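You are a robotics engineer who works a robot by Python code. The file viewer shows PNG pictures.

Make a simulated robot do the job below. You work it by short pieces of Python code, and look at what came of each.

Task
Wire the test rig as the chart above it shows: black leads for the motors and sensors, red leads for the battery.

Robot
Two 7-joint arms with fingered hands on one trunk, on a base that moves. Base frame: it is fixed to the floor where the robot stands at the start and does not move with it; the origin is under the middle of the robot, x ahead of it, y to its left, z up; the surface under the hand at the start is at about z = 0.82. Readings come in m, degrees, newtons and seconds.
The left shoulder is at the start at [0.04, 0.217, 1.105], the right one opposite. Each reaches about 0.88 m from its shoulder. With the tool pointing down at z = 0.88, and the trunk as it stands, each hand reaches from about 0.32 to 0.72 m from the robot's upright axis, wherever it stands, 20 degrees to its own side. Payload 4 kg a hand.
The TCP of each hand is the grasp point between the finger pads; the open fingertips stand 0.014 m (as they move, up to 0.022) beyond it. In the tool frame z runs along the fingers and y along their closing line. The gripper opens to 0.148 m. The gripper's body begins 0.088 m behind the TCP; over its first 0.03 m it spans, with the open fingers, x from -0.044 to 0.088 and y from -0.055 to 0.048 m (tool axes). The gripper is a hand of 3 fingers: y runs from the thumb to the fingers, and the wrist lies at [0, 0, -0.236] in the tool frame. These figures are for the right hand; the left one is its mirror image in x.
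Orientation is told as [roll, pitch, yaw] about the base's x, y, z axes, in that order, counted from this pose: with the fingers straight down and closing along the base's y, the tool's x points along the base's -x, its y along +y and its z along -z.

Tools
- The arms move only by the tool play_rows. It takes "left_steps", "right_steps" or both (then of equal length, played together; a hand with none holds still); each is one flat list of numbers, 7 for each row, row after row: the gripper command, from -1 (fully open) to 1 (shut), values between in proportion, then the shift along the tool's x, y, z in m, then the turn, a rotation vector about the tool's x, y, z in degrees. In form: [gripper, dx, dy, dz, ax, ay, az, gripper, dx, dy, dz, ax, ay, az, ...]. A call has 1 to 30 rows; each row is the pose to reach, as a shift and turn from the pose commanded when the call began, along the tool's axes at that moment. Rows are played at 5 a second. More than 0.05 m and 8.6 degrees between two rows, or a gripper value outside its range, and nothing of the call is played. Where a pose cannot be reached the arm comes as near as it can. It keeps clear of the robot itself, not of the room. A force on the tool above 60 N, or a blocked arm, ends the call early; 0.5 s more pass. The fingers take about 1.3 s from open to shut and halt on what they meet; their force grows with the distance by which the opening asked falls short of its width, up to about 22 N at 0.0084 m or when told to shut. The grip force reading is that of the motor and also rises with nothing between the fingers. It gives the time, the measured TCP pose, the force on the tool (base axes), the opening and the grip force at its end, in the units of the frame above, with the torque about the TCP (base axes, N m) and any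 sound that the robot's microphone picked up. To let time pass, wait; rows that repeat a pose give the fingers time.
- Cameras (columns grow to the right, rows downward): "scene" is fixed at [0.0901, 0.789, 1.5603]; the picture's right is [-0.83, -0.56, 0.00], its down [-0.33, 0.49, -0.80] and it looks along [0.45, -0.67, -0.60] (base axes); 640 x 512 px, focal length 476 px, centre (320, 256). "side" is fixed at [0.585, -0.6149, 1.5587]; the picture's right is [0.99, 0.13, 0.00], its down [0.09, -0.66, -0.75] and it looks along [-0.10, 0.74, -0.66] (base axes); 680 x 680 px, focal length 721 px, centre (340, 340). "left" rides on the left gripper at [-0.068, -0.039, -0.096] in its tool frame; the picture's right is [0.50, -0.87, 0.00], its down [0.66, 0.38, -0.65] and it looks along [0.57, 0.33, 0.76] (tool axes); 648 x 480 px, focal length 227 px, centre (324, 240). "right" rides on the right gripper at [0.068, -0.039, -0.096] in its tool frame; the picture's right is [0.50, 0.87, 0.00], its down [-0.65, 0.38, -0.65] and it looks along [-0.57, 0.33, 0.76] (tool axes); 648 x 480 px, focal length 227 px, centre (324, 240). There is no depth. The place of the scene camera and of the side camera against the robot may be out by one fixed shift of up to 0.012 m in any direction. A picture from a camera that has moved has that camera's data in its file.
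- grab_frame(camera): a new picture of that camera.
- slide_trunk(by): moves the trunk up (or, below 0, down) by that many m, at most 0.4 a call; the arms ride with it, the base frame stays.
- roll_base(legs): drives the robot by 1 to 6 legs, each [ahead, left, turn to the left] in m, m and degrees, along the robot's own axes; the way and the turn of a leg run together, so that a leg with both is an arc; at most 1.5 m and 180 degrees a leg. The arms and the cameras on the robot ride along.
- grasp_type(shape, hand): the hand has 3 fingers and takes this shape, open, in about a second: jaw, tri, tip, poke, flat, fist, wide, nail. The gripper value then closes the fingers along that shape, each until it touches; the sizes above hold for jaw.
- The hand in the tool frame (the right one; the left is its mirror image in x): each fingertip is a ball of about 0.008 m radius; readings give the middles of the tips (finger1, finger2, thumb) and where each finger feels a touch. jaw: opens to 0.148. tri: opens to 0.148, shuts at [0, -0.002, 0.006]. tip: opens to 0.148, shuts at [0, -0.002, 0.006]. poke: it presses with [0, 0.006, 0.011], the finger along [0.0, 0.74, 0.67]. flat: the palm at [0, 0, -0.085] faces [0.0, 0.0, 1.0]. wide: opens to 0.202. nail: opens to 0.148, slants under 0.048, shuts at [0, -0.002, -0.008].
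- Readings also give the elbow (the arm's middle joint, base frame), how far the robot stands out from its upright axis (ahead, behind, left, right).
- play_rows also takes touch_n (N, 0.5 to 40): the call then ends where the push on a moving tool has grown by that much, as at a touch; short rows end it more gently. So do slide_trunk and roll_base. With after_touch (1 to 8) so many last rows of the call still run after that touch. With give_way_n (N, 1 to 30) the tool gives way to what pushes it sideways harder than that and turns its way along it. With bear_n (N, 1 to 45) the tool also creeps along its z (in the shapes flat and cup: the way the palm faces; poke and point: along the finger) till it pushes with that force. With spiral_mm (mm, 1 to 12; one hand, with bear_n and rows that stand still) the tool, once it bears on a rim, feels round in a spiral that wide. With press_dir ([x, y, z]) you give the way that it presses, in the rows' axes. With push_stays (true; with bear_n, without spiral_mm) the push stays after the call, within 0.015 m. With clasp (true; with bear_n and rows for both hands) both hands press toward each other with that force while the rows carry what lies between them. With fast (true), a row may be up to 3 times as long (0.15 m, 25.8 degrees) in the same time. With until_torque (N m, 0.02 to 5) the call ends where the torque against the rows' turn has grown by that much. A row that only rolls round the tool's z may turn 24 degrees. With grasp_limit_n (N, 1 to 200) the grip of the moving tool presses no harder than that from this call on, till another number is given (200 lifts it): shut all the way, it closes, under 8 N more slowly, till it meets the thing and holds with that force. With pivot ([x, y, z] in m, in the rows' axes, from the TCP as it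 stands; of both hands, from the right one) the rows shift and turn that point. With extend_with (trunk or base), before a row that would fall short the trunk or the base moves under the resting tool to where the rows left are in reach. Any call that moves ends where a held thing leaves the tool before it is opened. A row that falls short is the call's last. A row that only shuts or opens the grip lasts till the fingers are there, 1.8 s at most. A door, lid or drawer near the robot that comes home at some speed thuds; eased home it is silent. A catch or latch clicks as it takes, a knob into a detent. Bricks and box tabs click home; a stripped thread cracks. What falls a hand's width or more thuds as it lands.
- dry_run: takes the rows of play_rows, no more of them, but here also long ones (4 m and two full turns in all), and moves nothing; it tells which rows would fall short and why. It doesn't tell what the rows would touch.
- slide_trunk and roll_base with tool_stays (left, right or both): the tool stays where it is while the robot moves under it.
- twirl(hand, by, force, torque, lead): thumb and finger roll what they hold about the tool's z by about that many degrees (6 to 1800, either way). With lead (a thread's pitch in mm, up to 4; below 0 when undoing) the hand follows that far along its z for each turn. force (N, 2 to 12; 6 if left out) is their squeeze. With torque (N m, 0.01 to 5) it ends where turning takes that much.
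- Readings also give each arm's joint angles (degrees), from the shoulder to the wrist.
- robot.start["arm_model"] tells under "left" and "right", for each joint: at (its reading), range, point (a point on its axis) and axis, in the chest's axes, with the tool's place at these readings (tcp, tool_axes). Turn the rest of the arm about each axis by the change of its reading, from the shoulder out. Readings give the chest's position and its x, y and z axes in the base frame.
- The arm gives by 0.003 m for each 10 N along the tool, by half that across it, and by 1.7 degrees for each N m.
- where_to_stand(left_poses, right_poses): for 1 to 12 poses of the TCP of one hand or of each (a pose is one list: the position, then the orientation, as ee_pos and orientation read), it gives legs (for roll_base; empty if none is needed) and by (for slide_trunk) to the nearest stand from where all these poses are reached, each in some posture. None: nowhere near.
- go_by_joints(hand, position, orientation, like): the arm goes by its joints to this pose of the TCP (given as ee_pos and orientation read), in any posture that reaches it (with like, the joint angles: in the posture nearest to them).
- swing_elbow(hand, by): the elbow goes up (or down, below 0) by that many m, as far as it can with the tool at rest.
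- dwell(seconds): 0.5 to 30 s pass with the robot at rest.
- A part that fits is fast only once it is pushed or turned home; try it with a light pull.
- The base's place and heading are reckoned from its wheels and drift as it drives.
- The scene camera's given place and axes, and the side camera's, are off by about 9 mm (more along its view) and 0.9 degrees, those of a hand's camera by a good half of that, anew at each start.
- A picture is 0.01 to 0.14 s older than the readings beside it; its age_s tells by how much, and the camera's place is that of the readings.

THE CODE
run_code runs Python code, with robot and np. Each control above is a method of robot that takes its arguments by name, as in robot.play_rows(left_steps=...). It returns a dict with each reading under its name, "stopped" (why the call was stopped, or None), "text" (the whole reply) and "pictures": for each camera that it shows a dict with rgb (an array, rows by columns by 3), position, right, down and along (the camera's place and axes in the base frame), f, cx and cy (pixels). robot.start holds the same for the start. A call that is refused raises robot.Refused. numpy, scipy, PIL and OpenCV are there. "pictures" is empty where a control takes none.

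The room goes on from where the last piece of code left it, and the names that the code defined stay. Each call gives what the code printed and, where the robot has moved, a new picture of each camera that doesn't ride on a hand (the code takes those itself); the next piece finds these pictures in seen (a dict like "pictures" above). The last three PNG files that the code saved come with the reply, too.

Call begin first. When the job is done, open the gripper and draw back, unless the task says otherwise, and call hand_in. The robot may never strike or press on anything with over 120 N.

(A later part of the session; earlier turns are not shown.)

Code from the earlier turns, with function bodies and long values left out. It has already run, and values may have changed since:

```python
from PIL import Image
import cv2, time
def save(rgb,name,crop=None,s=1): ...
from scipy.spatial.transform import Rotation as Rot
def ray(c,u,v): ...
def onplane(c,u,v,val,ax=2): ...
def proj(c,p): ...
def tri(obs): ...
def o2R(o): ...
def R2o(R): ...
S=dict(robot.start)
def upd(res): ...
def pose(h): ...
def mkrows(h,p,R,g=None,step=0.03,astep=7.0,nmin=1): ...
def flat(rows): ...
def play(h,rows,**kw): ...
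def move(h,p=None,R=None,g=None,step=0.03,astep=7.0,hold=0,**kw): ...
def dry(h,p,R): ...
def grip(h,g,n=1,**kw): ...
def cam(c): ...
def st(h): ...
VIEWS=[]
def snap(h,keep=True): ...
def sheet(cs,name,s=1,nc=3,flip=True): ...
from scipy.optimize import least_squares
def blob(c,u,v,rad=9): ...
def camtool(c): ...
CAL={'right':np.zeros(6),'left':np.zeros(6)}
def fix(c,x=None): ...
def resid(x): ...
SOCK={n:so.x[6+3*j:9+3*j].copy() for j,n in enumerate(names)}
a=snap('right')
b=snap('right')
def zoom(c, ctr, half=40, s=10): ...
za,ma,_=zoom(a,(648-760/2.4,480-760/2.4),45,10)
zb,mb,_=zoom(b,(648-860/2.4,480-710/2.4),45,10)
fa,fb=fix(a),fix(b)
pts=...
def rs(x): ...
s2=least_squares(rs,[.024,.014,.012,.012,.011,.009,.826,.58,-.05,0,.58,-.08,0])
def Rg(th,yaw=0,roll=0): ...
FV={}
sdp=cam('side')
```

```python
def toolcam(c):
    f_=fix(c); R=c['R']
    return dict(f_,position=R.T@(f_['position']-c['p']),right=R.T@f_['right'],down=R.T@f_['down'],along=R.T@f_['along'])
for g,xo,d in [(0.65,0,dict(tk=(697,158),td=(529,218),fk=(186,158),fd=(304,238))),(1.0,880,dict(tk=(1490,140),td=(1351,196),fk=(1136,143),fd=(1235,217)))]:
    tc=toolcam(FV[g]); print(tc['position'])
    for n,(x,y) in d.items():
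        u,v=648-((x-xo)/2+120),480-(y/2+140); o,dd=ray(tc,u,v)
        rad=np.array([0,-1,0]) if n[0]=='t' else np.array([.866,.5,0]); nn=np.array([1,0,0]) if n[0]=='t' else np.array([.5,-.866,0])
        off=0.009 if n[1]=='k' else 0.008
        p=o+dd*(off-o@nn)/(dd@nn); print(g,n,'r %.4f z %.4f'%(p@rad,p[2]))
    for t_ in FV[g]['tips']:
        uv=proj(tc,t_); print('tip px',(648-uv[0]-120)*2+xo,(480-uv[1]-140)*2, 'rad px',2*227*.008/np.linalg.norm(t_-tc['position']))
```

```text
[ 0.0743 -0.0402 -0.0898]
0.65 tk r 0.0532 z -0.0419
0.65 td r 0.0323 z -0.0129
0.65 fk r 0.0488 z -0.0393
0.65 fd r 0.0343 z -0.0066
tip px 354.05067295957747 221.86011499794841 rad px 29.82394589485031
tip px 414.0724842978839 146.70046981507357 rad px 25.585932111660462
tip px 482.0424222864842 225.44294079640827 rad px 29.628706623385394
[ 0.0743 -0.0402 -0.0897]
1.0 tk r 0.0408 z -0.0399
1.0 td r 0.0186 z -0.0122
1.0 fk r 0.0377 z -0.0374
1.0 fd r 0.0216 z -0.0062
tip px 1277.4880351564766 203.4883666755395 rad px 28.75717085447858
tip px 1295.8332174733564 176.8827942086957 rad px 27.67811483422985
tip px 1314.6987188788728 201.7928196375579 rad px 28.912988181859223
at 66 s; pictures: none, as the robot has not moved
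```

```python
from scipy.ndimage import map_coordinates, gaussian_filter
from scipy.optimize import minimize
ZT=0.8172
MODEL={'k':dict(L=.024,W=.0135,H=.012,l=.0118,w=.012,h=.008,round=False)}
def boxedges(c0,s,skipx=None,n=7):
    E=[]
    for ax in range(3):
        o=[i for i in range(3) if i!=ax]
        for a_ in(-1,1):
            for b_ in(-1,1):
                n1=np.zeros(3);n1[o[0]]=a_;n2=np.zeros(3);n2[o[1]]=b_
                if skipx is not None and (n1[0]==skipx or n2[0]==skipx): continue
                d=np.zeros(3);d[ax]=1
                m=max(3,int(s[ax]/0.0015))
                for t in (np.arange(m)+.5)/m-.5:
                    E.append((c0+n1*s/2+n2*s/2+d*s*t*.92,d,n1,n2))
    return [np.array(x) for x in zip(*E)]
def build(m):
    m['E']=boxedges(np.zeros(3),np.array([m['L'],m['W'],m['H']]))
    m['nb']=len(m['E'][0])
    if not m['round']:
        t=boxedges(np.array([m['L']/2+m['l']/2,0,0]),np.array([m['l'],m['w'],m['h']]),skipx=-1)
        m['E']=[np.vstack([x,y]) for x,y in zip(m['E'],t)]
    return m
build(MODEL['k'])
def hitbox(pts,o,half):
    d=o-pts
    with np.errstate(divide='ignore',invalid='ignore'):
        t1=(-half-pts)/d;t2=(half-pts)/d
    tn=np.minimum(t1,t2).max(1);tf=np.maximum(t1,t2).min(1)
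    return (tf>np.maximum(tn,0)+1e-3)
def modelpts(m,o):
    # o: camera place in the plug's frame
    p,d,n1,n2=m['E']; v=o-p
    f1=(v*n1).sum(1)>0; f2=(v*n2).sum(1)>0
    vis=f1|f2; wt=np.where(f1&f2,0.6,1.0)
    half=np.array([m['L'],m['W'],m['H']])/2
    P_=[p[vis]];D_=[d[vis]];W_=[wt[vis]];ex=[(np.arange(len(p))>=m['nb'])[vis]]
    s=np.cross([1,0,0],o);s/=np.linalg.norm(s)
    def line(x0,x1,r0,r1,n):
        for sg in(-1,1):
            t=(np.arange(n)+.5)/n
            q=np.outer(x0+(x1-x0)*t,[1,0,0])+np.outer(r0+(r1-r0)*t,s*sg);dd=q[-1]-q[0]
            P_.append(q);D_.append(np.tile(dd/np.linalg.norm(dd),(n,1)));W_.append(np.ones(n));ex.append(np.ones(n,bool))
    line(-m['L']/2,-m['L']/2-.007,m.get('rb',.0033),m.get('rb',.0033)-.0009,4)
    if m['round']:
        line(m['L']/2,m['L']/2+m['l'],m['w']/2,m['w']/2,7)
    P_,D_,W_,ex=map(np.concatenate,(P_,D_,W_,ex))
    ok=~(ex&hitbox(P_,o,half))
    return P_[ok],D_[ok],W_[ok]
def projN(c,p):
    q=p-c['position']; z=q@c['along']
    return np.stack([c['cx']+c['f']*(q@c['right'])/z,c['cy']+c['f']*(q@c['down'])/z],-1)
def prep(c,sig):
    key='g%.1f'%sig
    if key not in c:
        lab=cv2.cvtColor(c['rgb'].astype(np.uint8),cv2.COLOR_RGB2LAB).astype(np.float32)*[1,2,2]
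        c[key]=np.stack([gaussian_filter(lab[...,k],sig,order=o) for o in[(0,1),(1,0)] for k in range(3)],-1).astype(np.float32)*sig
    if 'fm' not in c:
        r_,g_,b_=[c['rgb'][...,k].astype(float) for k in range(3)]
        c['fm']=cv2.dilate(((g_>r_*1.25+4)&(b_>r_*1.1)).astype(np.uint8),np.ones((3,3)))
    return c[key]
def bil(im,uv):
    x=np.clip(uv[:,0]-.5,0,im.shape[1]-1.001);y=np.clip(uv[:,1]-.5,0,im.shape[0]-1.001)
    x0=x.astype(int);y0=y.astype(int);a=(x-x0);b=(y-y0)
    if im.ndim==3: a=a[:,None];b=b[:,None]
    return im[y0,x0]*(1-a)*(1-b)+im[y0,x0+1]*a*(1-b)+im[y0+1,x0]*(1-a)*b+im[y0+1,x0+1]*a*b
def score(c,fc,m,p,R,sig,mp=None):
    P_,D_,W_=mp if mp is not None else modelpts(m,R.T@(fc['position']-p))
    Pw=P_@R.T+p; uv=projN(fc,Pw); t=projN(fc,Pw+D_@R.T*.001)-uv; ln=np.linalg.norm(t,axis=1)+1e-9; t/=ln[:,None]
    g=bil(prep(c,sig),uv)
    gn=np.linalg.norm(-g[:,:3]*t[:,1:2]+g[:,3:]*t[:,:1],axis=1); gt=np.linalg.norm(g[:,:3]*t[:,:1]+g[:,3:]*t[:,1:2],axis=1)
    val=np.tanh(np.maximum(gn-0.7*gt,0)/18)
    fm=bil(c['fm'].astype(np.float32),uv) if c.get('mask',True) else 0
    w=W_*ln/ln.max()
    return ((val*(1-fm)+0.3*fm)*w).sum()/w.sum()
def Rpl(yaw,pitch=0,roll=0): return Rot.from_euler('xyz',[roll,pitch,yaw],degrees=True).as_matrix()
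def overlay(c,fc,m,p,R,half=40,s=7,extra=()):
    z,_,fw=zoom(c,proj(fc,p),half,s); z=z.copy()
    P_,_,_=modelpts(m,R.T@(fc['position']-p))
    for u,v in projN(fc,P_@R.T+p):
        x,y=fw(u,v); cv2.circle(z,(int(x),int(y)),1,(255,0,255),-1)
    for q in extra:
        x,y=fw(*proj(fc,q)); cv2.circle(z,(int(x),int(y)),2,(0,255,0),-1)
    return z
def fit_table(cs,kind,x,y,yaw,rng=0.008,yr=12,show=None,freez=False):
    m=MODEL[kind]; fcs=[fix(c) for c in cs]; z=ZT+m['H']/2
    cand=[]
    for ya in np.arange(-yr,yr+.1,6)+yaw:
        R=Rpl(ya); mps=[modelpts(m,R.T@(f_['position']-[x,y,z])) for f_ in fcs]
        for dx in np.arange(-rng,rng+1e-6,.002):
            for dy in np.arange(-rng,rng+1e-6,.002):
                p=np.array([x+dx,y+dy,z]); cand.append((sum(score(c,f_,m,p,R,1.5,mp) for c,f_,mp in zip(cs,fcs,mps)),p,ya))
    cand.sort(key=lambda t:-t[0]); best=None
    for _,p,ya in cand[:6]:
        R=Rpl(ya); mps=[modelpts(m,R.T@(f_['position']-p)) for f_ in fcs]
        def f(v): return -np.mean([score(c,f_,m,p+np.array([v[0],v[1],v[3] if freez else 0])*.001,Rpl(ya+v[2]*3),0.8,mp) for c,f_,mp in zip(cs,fcs,mps)])
        n=4 if freez else 3
        o=minimize(f,np.zeros(n),method='Nelder-Mead',options=dict(initial_simplex=np.vstack([np.zeros(n),np.eye(n)*.7]),xatol=.03,fatol=1e-4))
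        if best is None or o.fun<best[0]: best=(o.fun,p+np.array([o.x[0],o.x[1],o.x[3] if freez else 0])*.001,ya+o.x[2]*3)
    if show is not None:
        for c,f_ in zip(cs,fcs): show.append(overlay(c,f_,m,best[1],Rpl(best[2])))
    print('plug',best[1],'yaw %.1f score %.2f'%(best[2],-best[0]))
    return best[1],best[2]
sh=[];t0=time.time()
fit_table([a],'k',.59,-.078,0,show=sh);fit_table([b],'k',.59,-.04,0,show=sh);fit_table([a],'k',.65,-.21,0,rng=.014,show=sh)
print(time.time()-t0)
save(np.hstack(sh),'a.png')
```

```text
plug [ 0.5906 -0.0757  0.8232] yaw -4.5 score 0.61
plug [ 0.5932 -0.0371  0.8232] yaw -4.4 score 0.44
plug [ 0.6527 -0.2132  0.8232] yaw 2.8 score 0.49
1.6275620460510254
at 66 s; pictures: a.png
```

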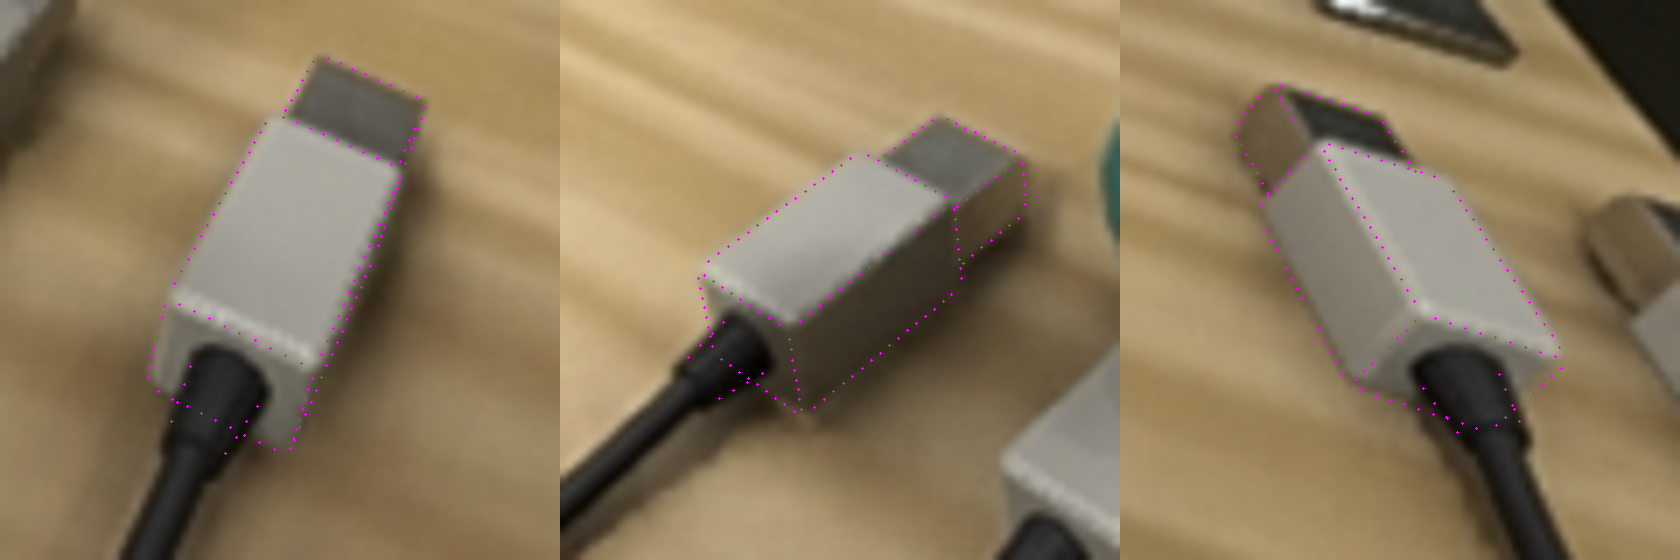

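```python
grip('right',0.8,1);grip('right',0.65,2)
poses=[([0.63,-0.10,0.89],Rg(50,0)),([0.64,-0.03,0.88],Rg(45,15)),([0.63,0.0,0.90],Rg(55,-15)),([0.63,0.05,0.985],Rg(50,0)),([0.62,0.11,0.98],Rg(45,-10)),([0.64,-0.06,0.99],Rg(55,10,15)),([0.64,-0.16,0.99],Rg(50,0,-15))]
n0=len(VIEWS)
for p,R in poses:
    t=dry('right',p,R)
    if not t.startswith('every'): print(p,t); continue
    move('right',p,R,step=0.02,hold=3); st('right'); snap('right')
sheet(VIEWS[n0:],'a.png',nc=3)
```

```text
right p [0.6317, -0.1, 0.8897] o [-50.0, -0.2, 90.4] F [0.6, -0.4, -0.1] w 0.0256 ff 0.0 q [103.3, 24.1, -120.4, 109.2, -164.0, 77.8, 84.5] el [0.3782, -0.3443, 1.1679]
right p [0.6388, -0.0296, 0.8808] o [-45.4, 0.3, 104.9] F [0.9, 0.3, 0.3] w 0.0256 ff 0.0 q [101.3, 19.8, -117.0, 101.3, -152.4, 63.4, 73.0] el [0.3875, -0.3158, 1.1602]
right p [0.6297, 0.0005, 0.9005] o [-55.0, 0.0, 75.2] F [0.6, 0.5, 0.2] w 0.0256 ff 0.0 q [104.8, -0.6, -122.5, 94.9, -159.3, 96.1, 94.4] el [0.3968, -0.1884, 1.1813]
right p [0.6308, 0.0489, 0.9832] o [-49.7, -0.1, 90.0] F [-0.5, -0.5, 0.8] w 0.0256 ff 0.0 q [110.9, 3.6, -111.7, 94.2, -146.9, 84.8, 77.2] el [0.3867, -0.2149, 1.2243]
right p [0.6204, 0.111, 0.9809] o [-45.0, -0.1, 79.9] F [-0.5, 0.1, -0.2] w 0.0256 ff 0.0 q [110.2, -10.5, -109.9, 76.3, -138.4, 93.0, 74.0] el [0.3762, -0.1224, 1.2168]
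right p [0.6392, -0.0592, 0.9881] o [-55.1, -14.8, 100.1] F [0.4, -0.3, -0.2] w 0.0256 ff 0.0 q [105.2, 31.8, -107.6, 110.9, -156.6, 63.8, 82.8] el [0.3558, -0.3849, 1.1796]
right p [0.641, -0.1615, 0.9917] o [-50.0, 14.9, 89.8] F [-0.8, 0.4, 0.1] w 0.0256 ff 0.1 q [118.9, 25.8, -124.0, 109.0, -150.0, 81.7, 65.0] el [0.344, -0.3539, 1.2518]
at 81 s; pictures: scene, side, a.png
```

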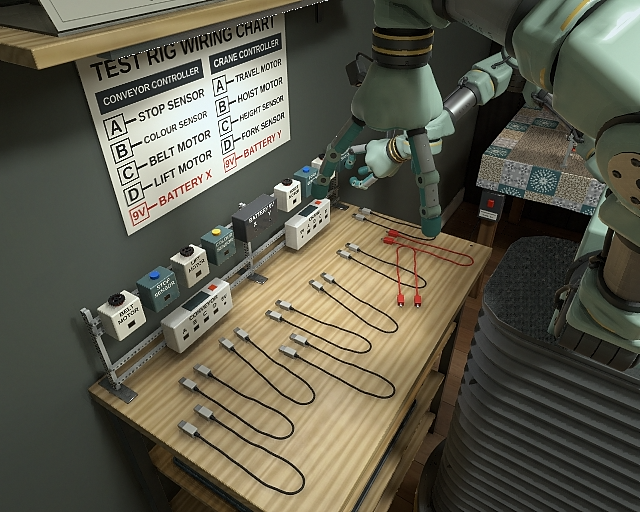

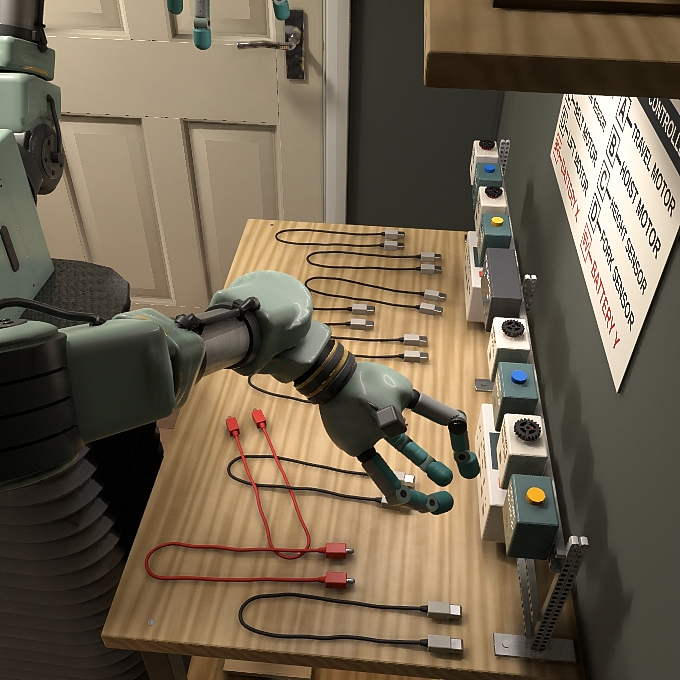

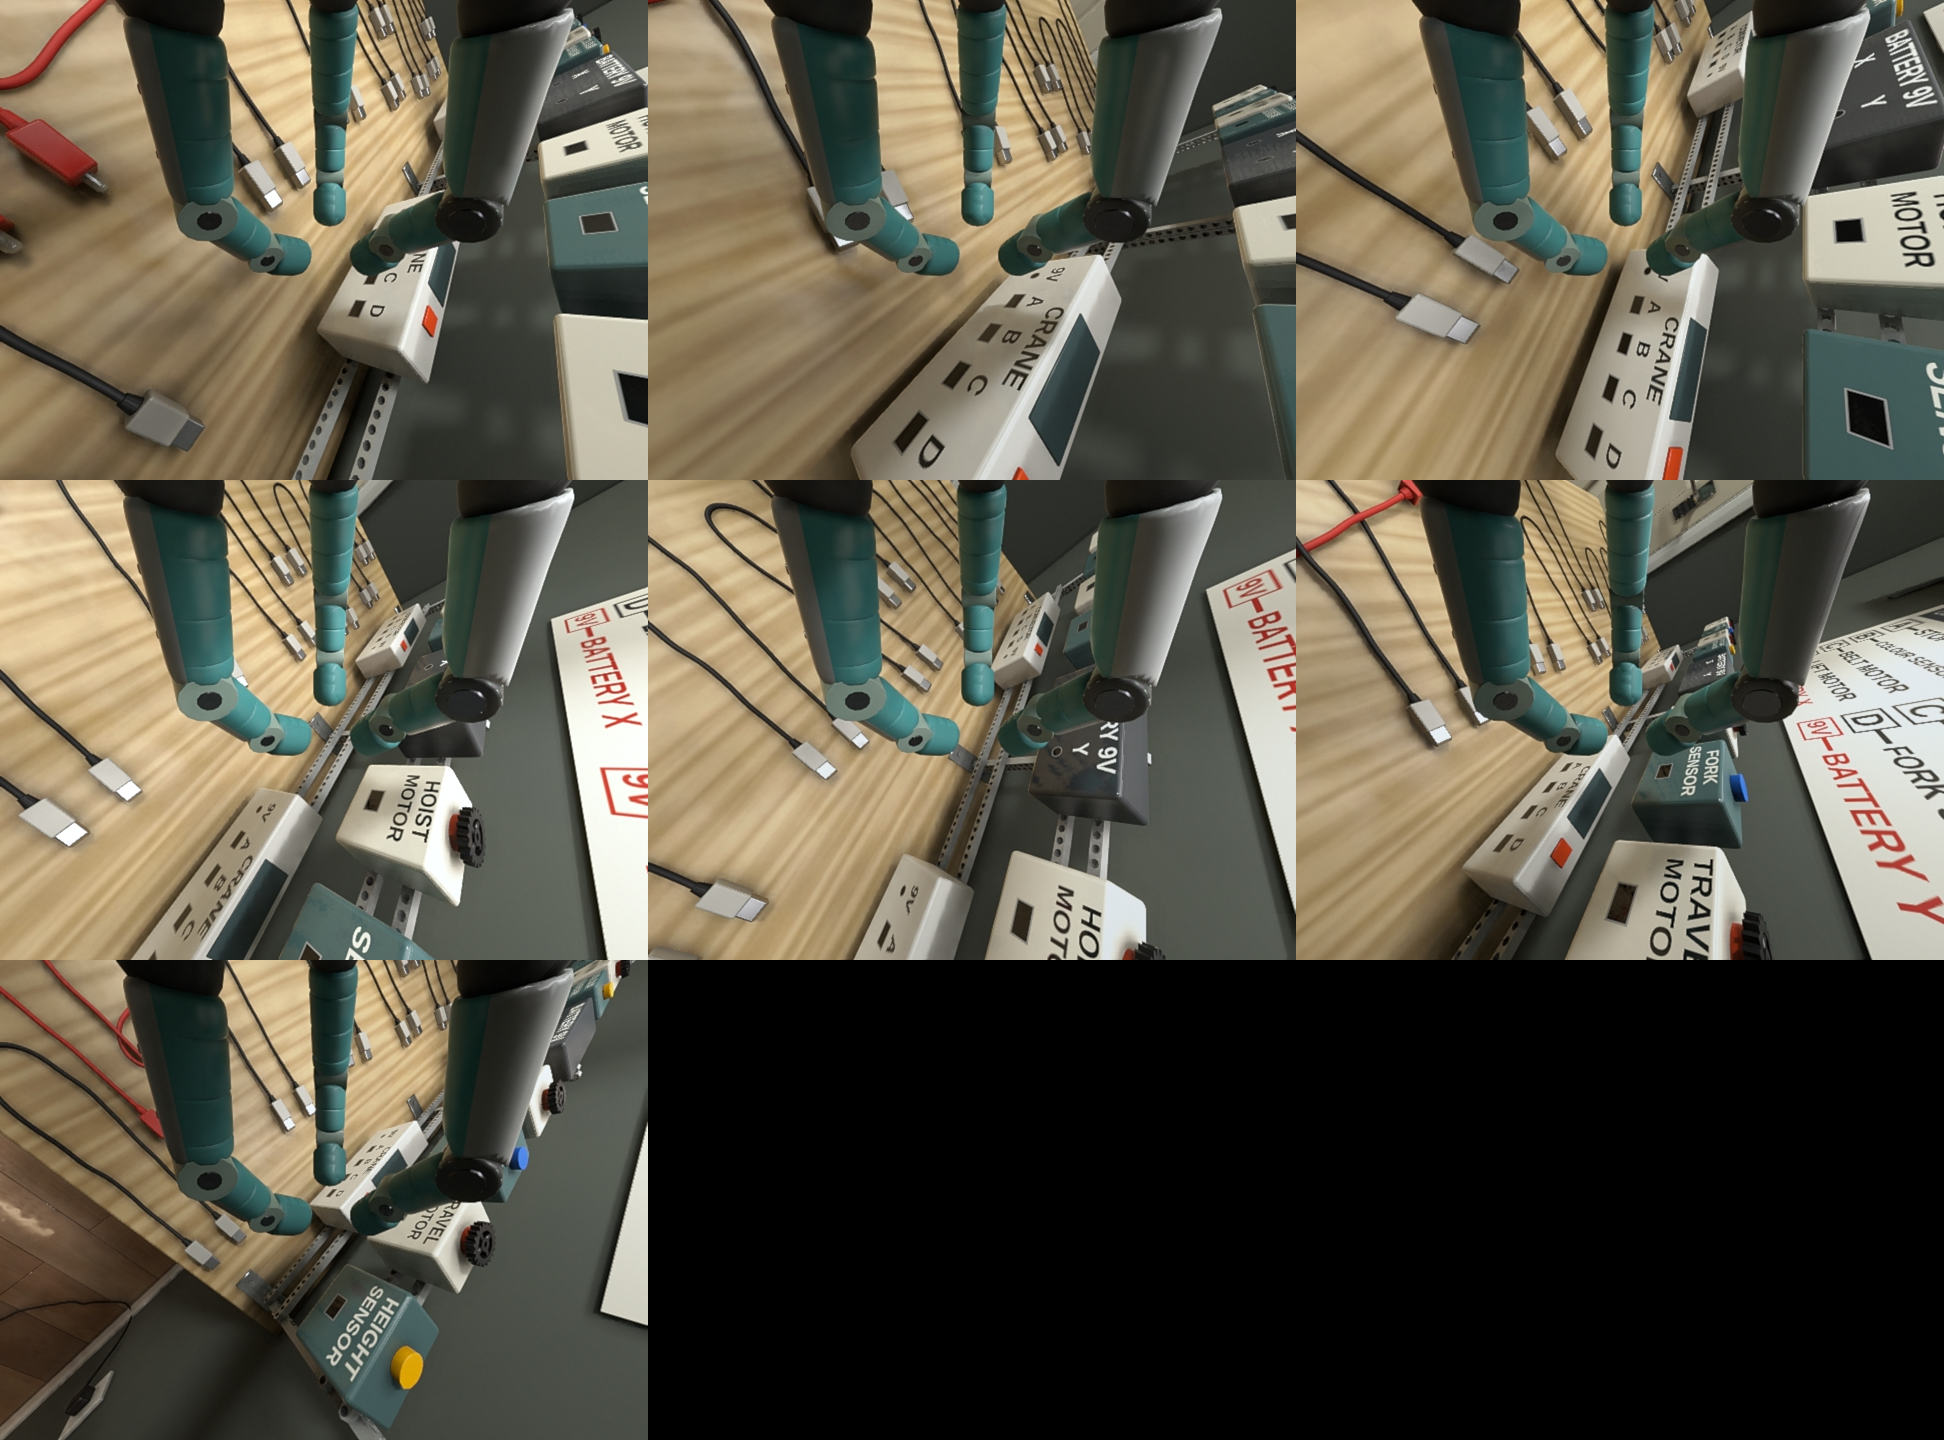

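```python
RIGYAW=1.85
def rigR(): return Rpl(RIGYAW)
def rect(c,fc,p,half=0.016,res=0.0002):
    n=int(half/res); t=(np.arange(-n,n+1))*res; Rr=rigR()
    Y,Z=np.meshgrid(-t,-t); Pw=p+Y[...,None]*Rr[:,1]+Z[...,None]*Rr[:,2]
    if (p-fc['position'])@fc['along']<0.03: return None
    uv=projN(fc,Pw.reshape(-1,3))
    if uv[:,0].min()<-15 or uv[:,1].min()<-15 or uv[:,0].max()>c['rgb'].shape[1]+15 or uv[:,1].max()>c['rgb'].shape[0]+15: return None
    return cv2.remap(c['rgb'],(uv[:,0]-.5).reshape(Y.shape).astype(np.float32),(uv[:,1]-.5).reshape(Y.shape).astype(np.float32),cv2.INTER_CUBIC,borderMode=cv2.BORDER_REPLICATE)
def isround(n): return n in('k9','c9','bX','bY')
def findsock(c,fc,n,p,rng=0.004):
    res=.0002; rd=isround(n); hw,hh=(.0048,.0048) if rd else (.0085,.0065)
    if n in('bX','bY'): hw=hh=.0038
    im=rect(c,fc,p,hw+rng,res)
    if im is None: return None
    g=im.astype(np.float32).mean(2)
    Y,Z=np.meshgrid(np.arange(-int(hw/res),int(hw/res)+1)*res,np.arange(-int(hh/res),int(hh/res)+1)*res)
    T=(np.hypot(Y,Z)>.0028) if rd else ((abs(Y)>.0066)|(abs(Z)>.0046))
    if n in('fork','height','stop','colour'): T=T*np.where((abs(Y)>.0075)|(abs(Z)>.0055),.6,1)
    T=gaussian_filter(T.astype(np.float32),3)
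    r_=cv2.matchTemplate(g,T,cv2.TM_CCOEFF_NORMED); _,mx,_,(ix,iy)=cv2.minMaxLoc(r_)
    dy=-(ix-(r_.shape[1]-1)/2)*res; dz=-(iy-(r_.shape[0]-1)/2)*res
    q=p+rigR()@[0,dy,dz]
    return q,mx,im
# fused tool pose
NOM={}
def setnom(h):
    L=[camtool(c) for c in VIEWS if c['h']==h]
    NOM[h]=(np.mean([l[0] for l in L],0),Rot.from_matrix(np.array([l[1] for l in L])).mean().as_matrix())
    print('nom',NOM[h][0],np.std([l[0] for l in L],0))
def fused(c):
    t_,R_=NOM[c['h']]; Rc=np.array([c['right'],c['down'],c['along']]).T
    R2=Rot.from_matrix(Rc@R_.T).as_matrix(); Rm=Rot.from_matrix(np.array([R2,c['R']])).mean().as_matrix()
    return (c['p']+c['position']-R2@t_)/2,Rm
def mount(h,x=None):
    x=CAL[h] if x is None else x; t_,R_=NOM[h]
    return t_+R_@x[:3],R_@Rot.from_rotvec(x[3:6]).as_matrix()
def mkcam(p,R,h,x=None):
    t_,R_=mount(h,x); R2=R@R_
    return dict(position=p+R@t_,right=R2[:,0],down=R2[:,1],along=R2[:,2],f=227.,cx=324.,cy=240.)
def fix(c,x=None):
    if 'fp' not in c: c['fp'],c['fR']=fused(c)
    return mkcam(c['fp'],c['fR'],c['h'],x)
def toolcam(c): return mkcam(np.zeros(3),np.eye(3),c['h'])
setnom('right')
SOCK['bY']=np.array([.686,.118,.9853]);SOCK['bX']=np.array([.6845,.163,.9853])
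def collect(h,nms,rng=0.004,thr=0.8):
    O=[]
    for i,c in enumerate(VIEWS):
        if c['h']!=h: continue
        fc=fix(c)
        for n in nms:
            d=SOCK[n]-fc['position']
            if np.linalg.norm(d)>.3 or d[0]/np.linalg.norm(d)<.4: continue
            r_=findsock(c,fc,n,SOCK[n],rng if n not in('bX','bY') else max(rng,BR))
            if r_ and r_[1]>thr: O.append((i,n,*proj(fc,r_[0])))
    return O
def BA(h,O,fingerobs):
    nms=sorted({o[1] for o in O if sum(q[1]==o[1] for q in O)>=2}); O=[o for o in O if o[1] in nms]; vs=sorted({o[0] for o in O})
    sg=1 if h=='right' else -1
    def rs(x):
        cs={}
        dv=x[6+3*len(nms):].reshape(-1,6)
        for k,i in enumerate(vs):
            c=VIEWS[i];fix(c); cs[i]=mkcam(c['fp']+dv[k,:3],Rot.from_rotvec(dv[k,3:]).as_matrix()@c['fR'],h,x[:6])
        r_=[(proj(cs[i],x[6+3*nms.index(n):9+3*nms.index(n)])-[u,v])/.3 for i,n,u,v in O]
        tc=mkcam(np.zeros(3),np.eye(3),h,x[:6])
        fr=[(proj(tc,q)[0]-u)/.7 for q,u in fingerobs]
        return np.concatenate(r_+[fr,x[:3]/.005,x[3:6]/.01,(dv[:,:3]/.0004).ravel(),(dv[:,3:]/.0015).ravel()])
    x0=np.concatenate([CAL[h]]+[SOCK[n] for n in nms]+[np.zeros(6*len(vs))])
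    s=least_squares(rs,x0,loss='soft_l1',x_scale=.001)
    print('n',len(O),'res',np.std(s.fun[:2*len(O)])*.3,'finger',s.fun[2*len(O):2*len(O)+len(fingerobs)]*.7,'cal',s.x[:3],np.degrees(s.x[3:6]))
    dv=s.x[6+3*len(nms):].reshape(-1,6); print('view sd',dv[:,:3].std(0),np.degrees(dv[:,3:].std(0)))
    CAL[h]=s.x[:6].copy()
    for j,n in enumerate(nms): SOCK[n]=s.x[6+3*j:9+3*j].copy(); print(n,SOCK[n],sum(o[1]==n for o in O))
    print('mount',mount(h)[0])
BR=0.01
FO=[(np.array([-.0293,.0169,.006]),319.0),(np.array([-.0364,.021,-.082]),314.2)]
O=collect('right',['k9','kA','kB','kC','kD','hoist','fork','travel','height','bX','bY'])
BA('right',O,[]); BA('right',O,FO)
```

```text
nom [ 0.0681 -0.039  -0.0964] [0.0004 0.0009 0.0008]
n 76 res 0.0763239927832507 finger [] cal [ 0.003  -0.0078  0.0005] [ 0.0224  0.135  -0.1332]
view sd [0.0002 0.0003 0.0002] [0.0153 0.0194 0.0188]
bY [0.6853 0.1273 0.9852] 3
fork [ 0.6915 -0.0437  0.9854] 8
height [ 0.6974 -0.1997  0.9852] 3
hoist [0.6885 0.0342 0.9853] 9
k9 [0.6896 0.0083 0.8702] 8
kA [ 0.6908 -0.0198  0.8701] 9
kB [ 0.6918 -0.0477  0.8701] 8
kC [ 0.6929 -0.0758  0.8701] 10
kD [ 0.6939 -0.1038  0.8701] 10
travel [ 0.6944 -0.1217  0.9853] 8
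mount [ 0.0744 -0.0391 -0.0909]
n 76 res 0.07635478717885594 finger [-0.6375  0.2968] cal [ 0.003  -0.0078  0.0005] [ 0.0238  0.1296 -0.1428]
view sd [0.0002 0.0003 0.0002] [0.0157 0.0194 0.0187]
bY [0.6853 0.1273 0.9851] 3
fork [ 0.6915 -0.0437  0.9854] 8
height [ 0.6974 -0.1997  0.9853] 3
hoist [0.6885 0.0342 0.9853] 9
k9 [0.6896 0.0083 0.8702] 8
kA [ 0.6908 -0.0198  0.8701] 9
kB [ 0.6918 -0.0477  0.8701] 8
kC [ 0.6929 -0.0758  0.8701] 10
kD [ 0.6939 -0.1038  0.8701] 10
travel [ 0.6944 -0.1217  0.9853] 8
mount [ 0.0744 -0.0391 -0.0909]
at 81 s; pictures: none, as the robot has not moved
```

```python
RIGYAW=2.15
def pinchpose(p,yaw,th=45,back=0.006,up=0.0,r=0.0165):
    R=Rg(th,yaw); q=np.array(p)+Rpl(yaw)@[-back,0,0]; q[2]=ZT+0.0082+up
    return q-R@[0,r/2,0.006],R
def settle(h,p,R,tol=0.0006,atol=0.4,n=3):
    for i in range(n):
        p0,Rc=pose(h)
        if np.linalg.norm(p0-p)<tol and np.degrees(Rot.from_matrix(Rc.T@R).magnitude())<atol: break
        move(h,p,R,hold=1)
p,R=pinchpose([.653,-.211,0],3,up=0.03)
print(dry('right',p,R))
move('right',[0.60,-0.2,0.93],Rg(45),step=.02)
move('right',p,R,step=.015,hold=2); st('right')
c=snap('right'); sh=[]
pp,yy=fit_table([c],'k',.653,-.211,3,show=sh); p2,y2=fit_table([c],'k',.655,-.25,3,show=sh)
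pp,yy=fit_table([c,VIEWS[7],VIEWS[9]],'k',.653,-.211,3,show=sh,freez=True)
save(np.hstack(sh[:3]),'a.png'); save(c['rgb'][::-1,::-1],'b.png',s=1.5)
```

```text
every row is in reach
right fingertips at the last pose, as now bent (base frame): [[0.646, -0.229, 0.854], [0.643, -0.193, 0.853], [0.667, -0.21, 0.876]]
right p [0.6484, -0.2133, 0.8633] o [-44.9, -0.1, 92.8] F [0.0, -0.1, 0.8] w 0.0256 ff 0.0 q [101.2, 40.0, -120.6, 105.0, -154.6, 60.1, 71.7] el [0.3345, -0.4321, 1.147]
plug [ 0.6511 -0.2075  0.8232] yaw 1.8 score 0.39
plug [ 0.6518 -0.2469  0.8232] yaw 3.0 score 0.28
plug [ 0.6497 -0.2097  0.826 ] yaw 1.6 score 0.42
at 85 s; pictures: scene, side, a.png, b.png
```

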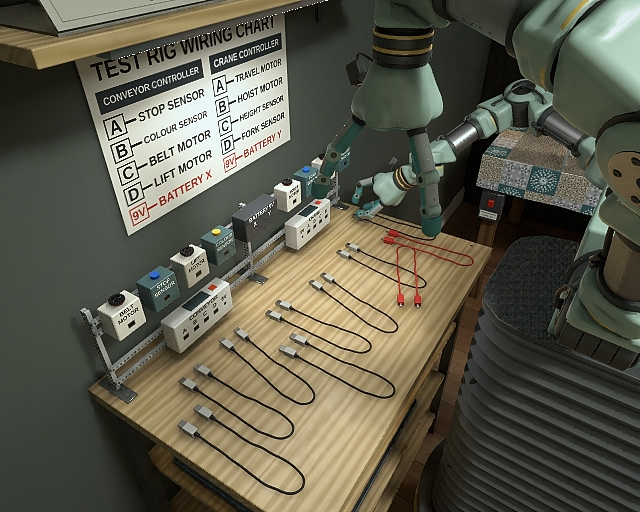

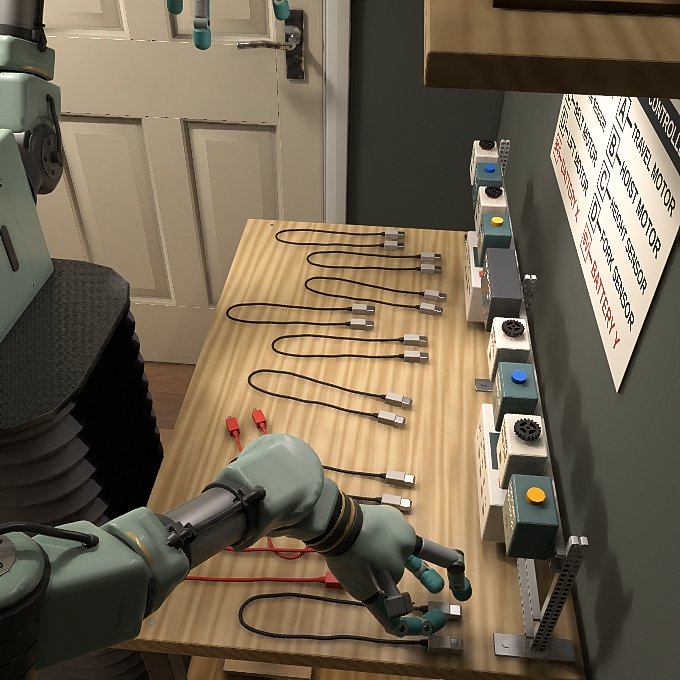

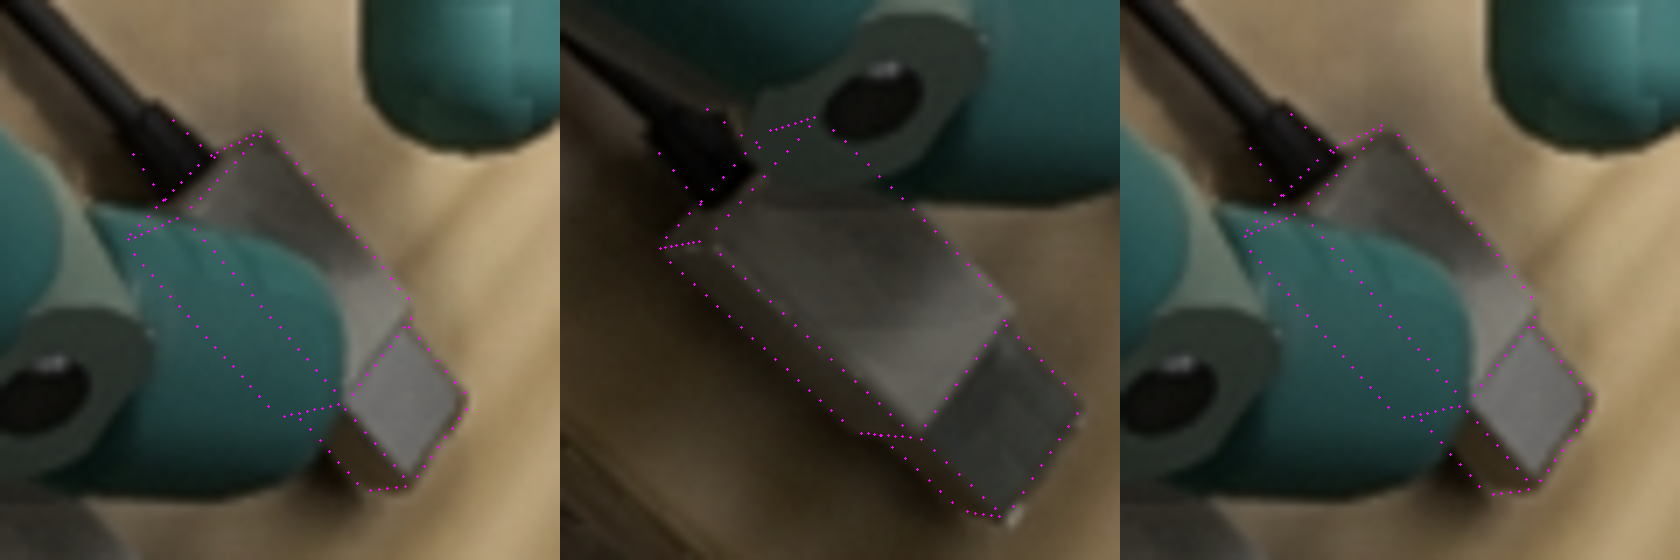

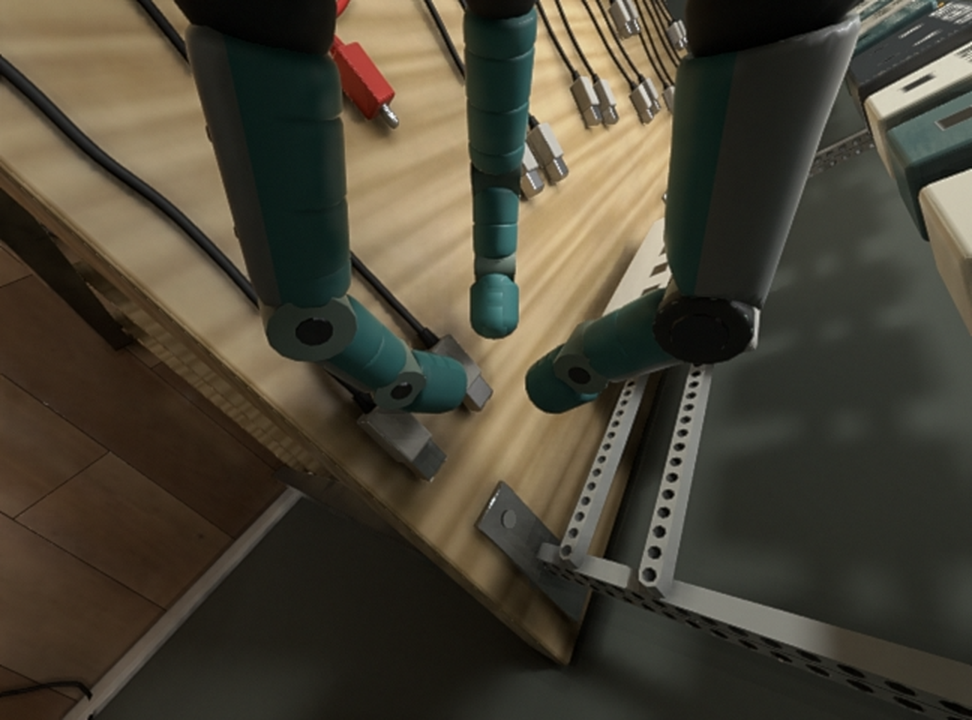

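```python
ZT=0.820
MODEL['k']['rb']=.003
def tipsw(h):
    p,R=pose(h); return np.array(S[h+'_fingertips'])@R.T+p
def F(h): return np.array(S.get(h+'_contact_force'))
p,R=pinchpose([.655,-.155,0],0,up=0.03); move('right',p,R)
p,R=pinchpose([.655,-.155,0],0,up=0.008); move('right',p,R,step=.01,hold=1); print(tipsw('right'))
p,R=pinchpose([.655,-.155,0],0,up=-0.005); res=move('right',p,R,step=.001,touch_n=2.5); print(res['text']); print(tipsw('right'))
res=upd(robot.dwell(seconds=0.6)); print(res['right_mean force'],tipsw('right'))
```

```text
[[ 0.6474 -0.1728  0.8361]
 [ 0.6473 -0.1368  0.8349]
 [ 0.6695 -0.1543  0.8572]]
STOPPED: stopped in row 11 (right hand): the force on the tool changed by as much as was asked; the commanded pose now lies on the row's line, as far along as the tool got
t: 90.0
left_ee_pos: [0.3123, 0.3275, 1.2632]
left_orientation: [0.0, 0.0, 0.0]
left_contact_force: [-0.1, 0.1, 0.0]
left_torque: [-0.02, -0.01, -0.01]
left_width: 0.148
left_finger_force: 0.0
left_shape: jaw
left_fingertips: [[-0.0711, 0.0404, 0.0057], [0.0708, 0.0408, 0.0061], [0.0001, -0.0819, 0.0059]]
left_joint angles: [2.5, 146.5, 22.7, 93.0, -75.6, 127.6, -114.5]
left_elbow: [0.055, 0.4075, 1.4147]
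right_ee_pos: [0.6514, -0.1544, 0.8394]
right_orientation: [-44.8, -0.1, 90.0]
right_contact_force: [0.1, -0.1, 1.6]
right_torque: [-0.01, -0.01, -0.03]
right_width: 0.0248
right_finger_force: 0.0
right_shape: tip
right_fingertips: [[0.0183, 0.01, 0.0057], [-0.0183, 0.0101, 0.0061], [-0.0003, -0.0205, 0.0062]]
right_touch: [[0.0133, 0.0132, 0.0153], [-0.0142, 0.0133, 0.0155], -]
right_joint angles: [97.6, 30.1, -119.8, 102.0, -158.9, 67.6, 78.3]
right_elbow: [0.3678, -0.3781, 1.1382]
right joints allow a turn about the tool's z of: [110.0, -280.0]
trunk travel left (down, up): [-0.275, 0.231]
robot x, y, heading: [-0.0046, 0.0028, 0.3]
stands out: [0.68, 0.276, 0.486, 0.452]
chest position: [0.0038, 0.0008, 1.1036]
chest axes: [[1.0, 0.0, -0.0033], [0.0, 1.0, -0.0006], [0.0033, 0.0006, 1.0]]
stopped in row 11 (right hand): the force on the tool changed by as much as was asked; the commanded pose now lies on the row's line, as far along as the tool got
[[ 0.6483 -0.1727  0.8283]
 [ 0.6485 -0.1361  0.828 ]
 [ 0.6703 -0.1541  0.8494]]
[-0.23, 0.31, 2.49] [[ 0.6482 -0.1728  0.8286]
 [ 0.6484 -0.1362  0.8283]
 [ 0.6702 -0.1542  0.8497]]
at 91 s; pictures: scene, side
```

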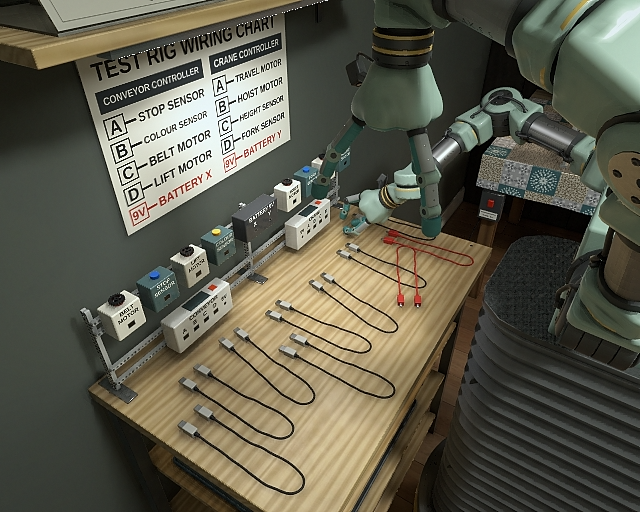

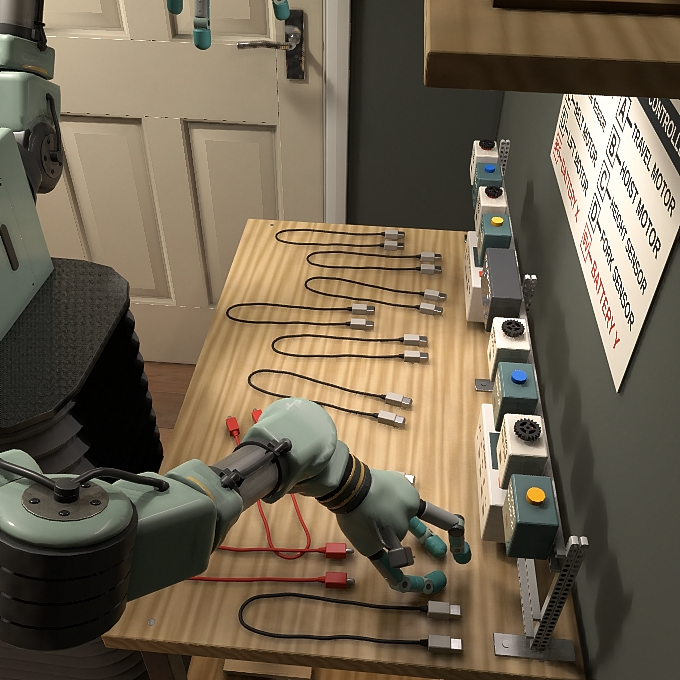

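```python
def snap(h,keep=False):
    c=dict(cam(h)); c['p'],c['R']=pose(h); c['h']=h; c['tips']=np.array(S[h+'_fingertips'])
    if h in NOM:
        fix(c); S[h+'_ee_pos']=list(c['fp']); S[h+'_orientation']=list(R2o(c['fR']))
    if keep: VIEWS.append(c)
    return c
def rel(h,d,**kw):
    p,R=pose(h); return move(h,p+np.array(d),R,**kw)
def touch(h): return [l for l in S['text'].split('\n') if l.startswith(h+'_touch')]
rel('right',[0,0,.03])
p,R=pinchpose(pp,yy,up=0.025); move('right',p,R,step=.015,hold=2)
c=snap('right'); sh=[]
pp,yy=fit_table([c],'k',pp[0],pp[1],yy,rng=.004,yr=6,show=sh)
p,R=pinchpose(pp,yy,up=0.012); move('right',p,R,step=.01,hold=1)
p,R=pinchpose(pp,yy,up=-0.001); res=move('right',p,R,step=.002,touch_n=2.5); print(tipsw('right'),F('right'),touch('right'))
c=snap('right'); pp2,yy2=fit_table([c],'k',pp[0],pp[1],yy,rng=.002,yr=0,show=sh)
save(np.hstack(sh),'a.png')
```

```text
plug [ 0.65   -0.2094  0.826 ] yaw 1.7 score 0.37
STOPPED: stopped in row 8 (right hand): the force on the tool changed by as much as was asked; the commanded pose now lies on the row's line, as far along as the tool got
[[ 0.6423 -0.2257  0.8286]
 [ 0.6416 -0.1904  0.8273]
 [ 0.6641 -0.2073  0.8494]] [-0.5 -0.1  1. ] ['right_touch: [[0.0135, 0.0135, 0.0151], [-0.0141, 0.014, 0.0145], -]']
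plug [ 0.6498 -0.2092  0.826 ] yaw 2.3 score 0.44
at 97 s; pictures: scene, side, a.png
```

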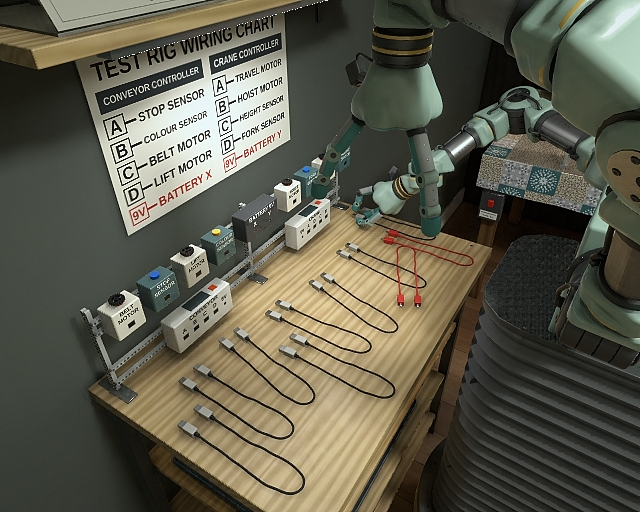

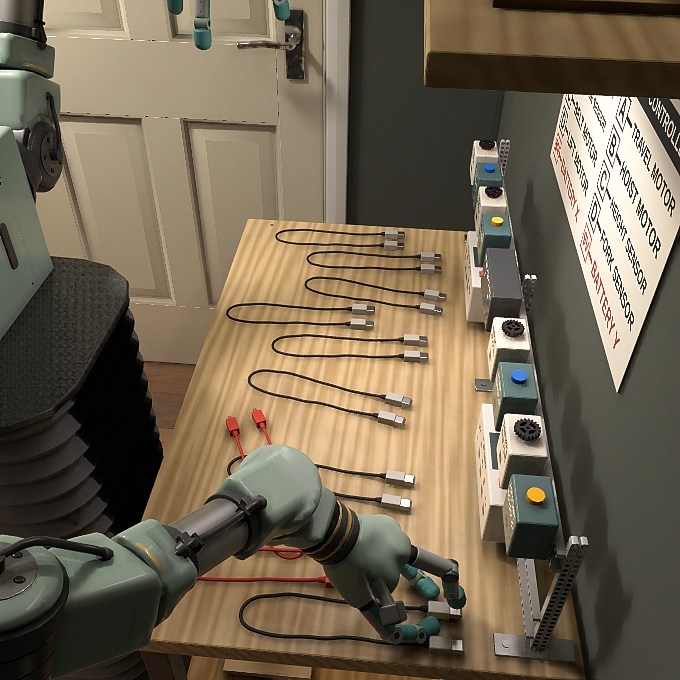

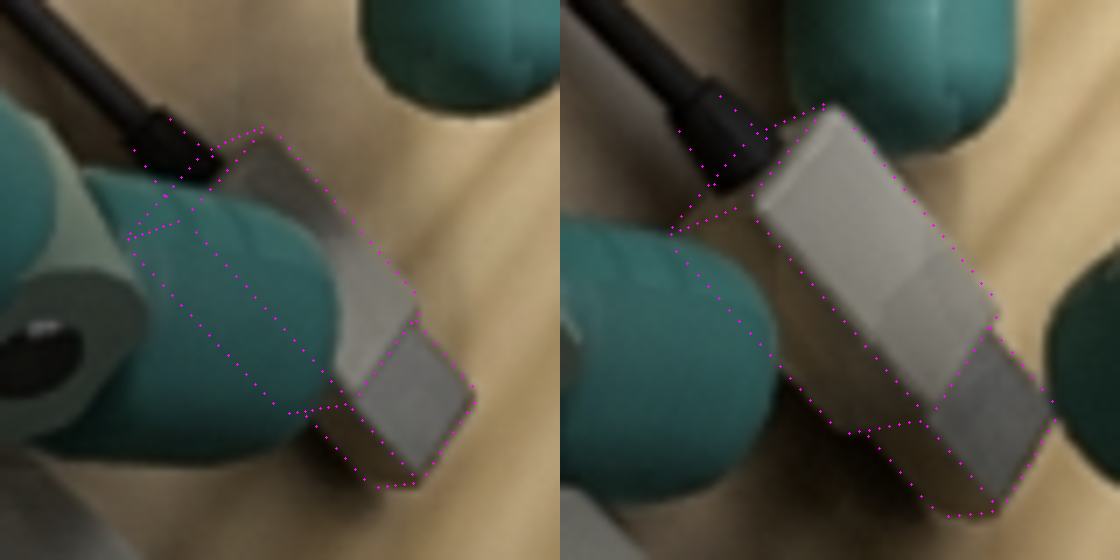

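```python
def closeramp(h,g0,g1,dz=0.0,n=6,**kw):
    p,R=pose(h); d=R.T@[0,0,-dz]
    rows=[[g0+(g1-g0)*(i+1)/n,*(d*min(1,(i+1)/n*1.5)),0,0,0] for i in range(n)]
    return play(h,rows+[rows[-1]],**kw)
def gs(h): print('w',S[h+'_width'],'ff',S[h+'_finger_force'],'F',F(h),'tips',S[h+'_fingertips'],touch(h))
sh=[]
for g0,g1,dz in [(.65,.78,.001),(.78,.88,0),(.88,1,0)]:
    closeramp('right',g0,g1,dz,n=4); gs('right'); c=snap('right'); sh.append(overlay(c,fix(c),MODEL['k'],pp2,Rpl(yy2)))
save(np.hstack(sh),'a.png')
```

```text
w 0.0216 ff 15.1 F [-0.5  0.3 -0.5] tips [[0.0123, 0.0033, 0.0023], [-0.0124, 0.0022, 0.0031], [-0.0003, -0.0067, -0.0001]] ['right_touch: [[0.0066, 0.0027, 0.002], [-0.0071, 0.003, 0.002], [-0.0014, -0.0029, 0.0048]]']
w 0.0206 ff 22.1 F [ 0.3  0.3 -0.2] tips [[0.0123, 0.0033, 0.0023], [-0.0123, 0.0021, 0.0014], [0.0004, -0.0059, -0.0012]] ['right_touch: [[0.0076, 0.0033, 0.0022], [-0.0069, 0.0025, 0.0015], [0.0002, -0.002, 0.0042]]']
w 0.0206 ff 22.1 F [ 0.  -0.3 -0.4] tips [[0.0123, 0.0033, 0.0023], [-0.013, 0.0032, 0.0021], [0.0005, -0.0055, -0.0014]] ['right_touch: [[0.0068, 0.0025, 0.0025], [-0.0072, 0.0033, 0.0016], [-0.0004, -0.0017, 0.0033]]']
at 101 s; pictures: scene, side, a.png
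```

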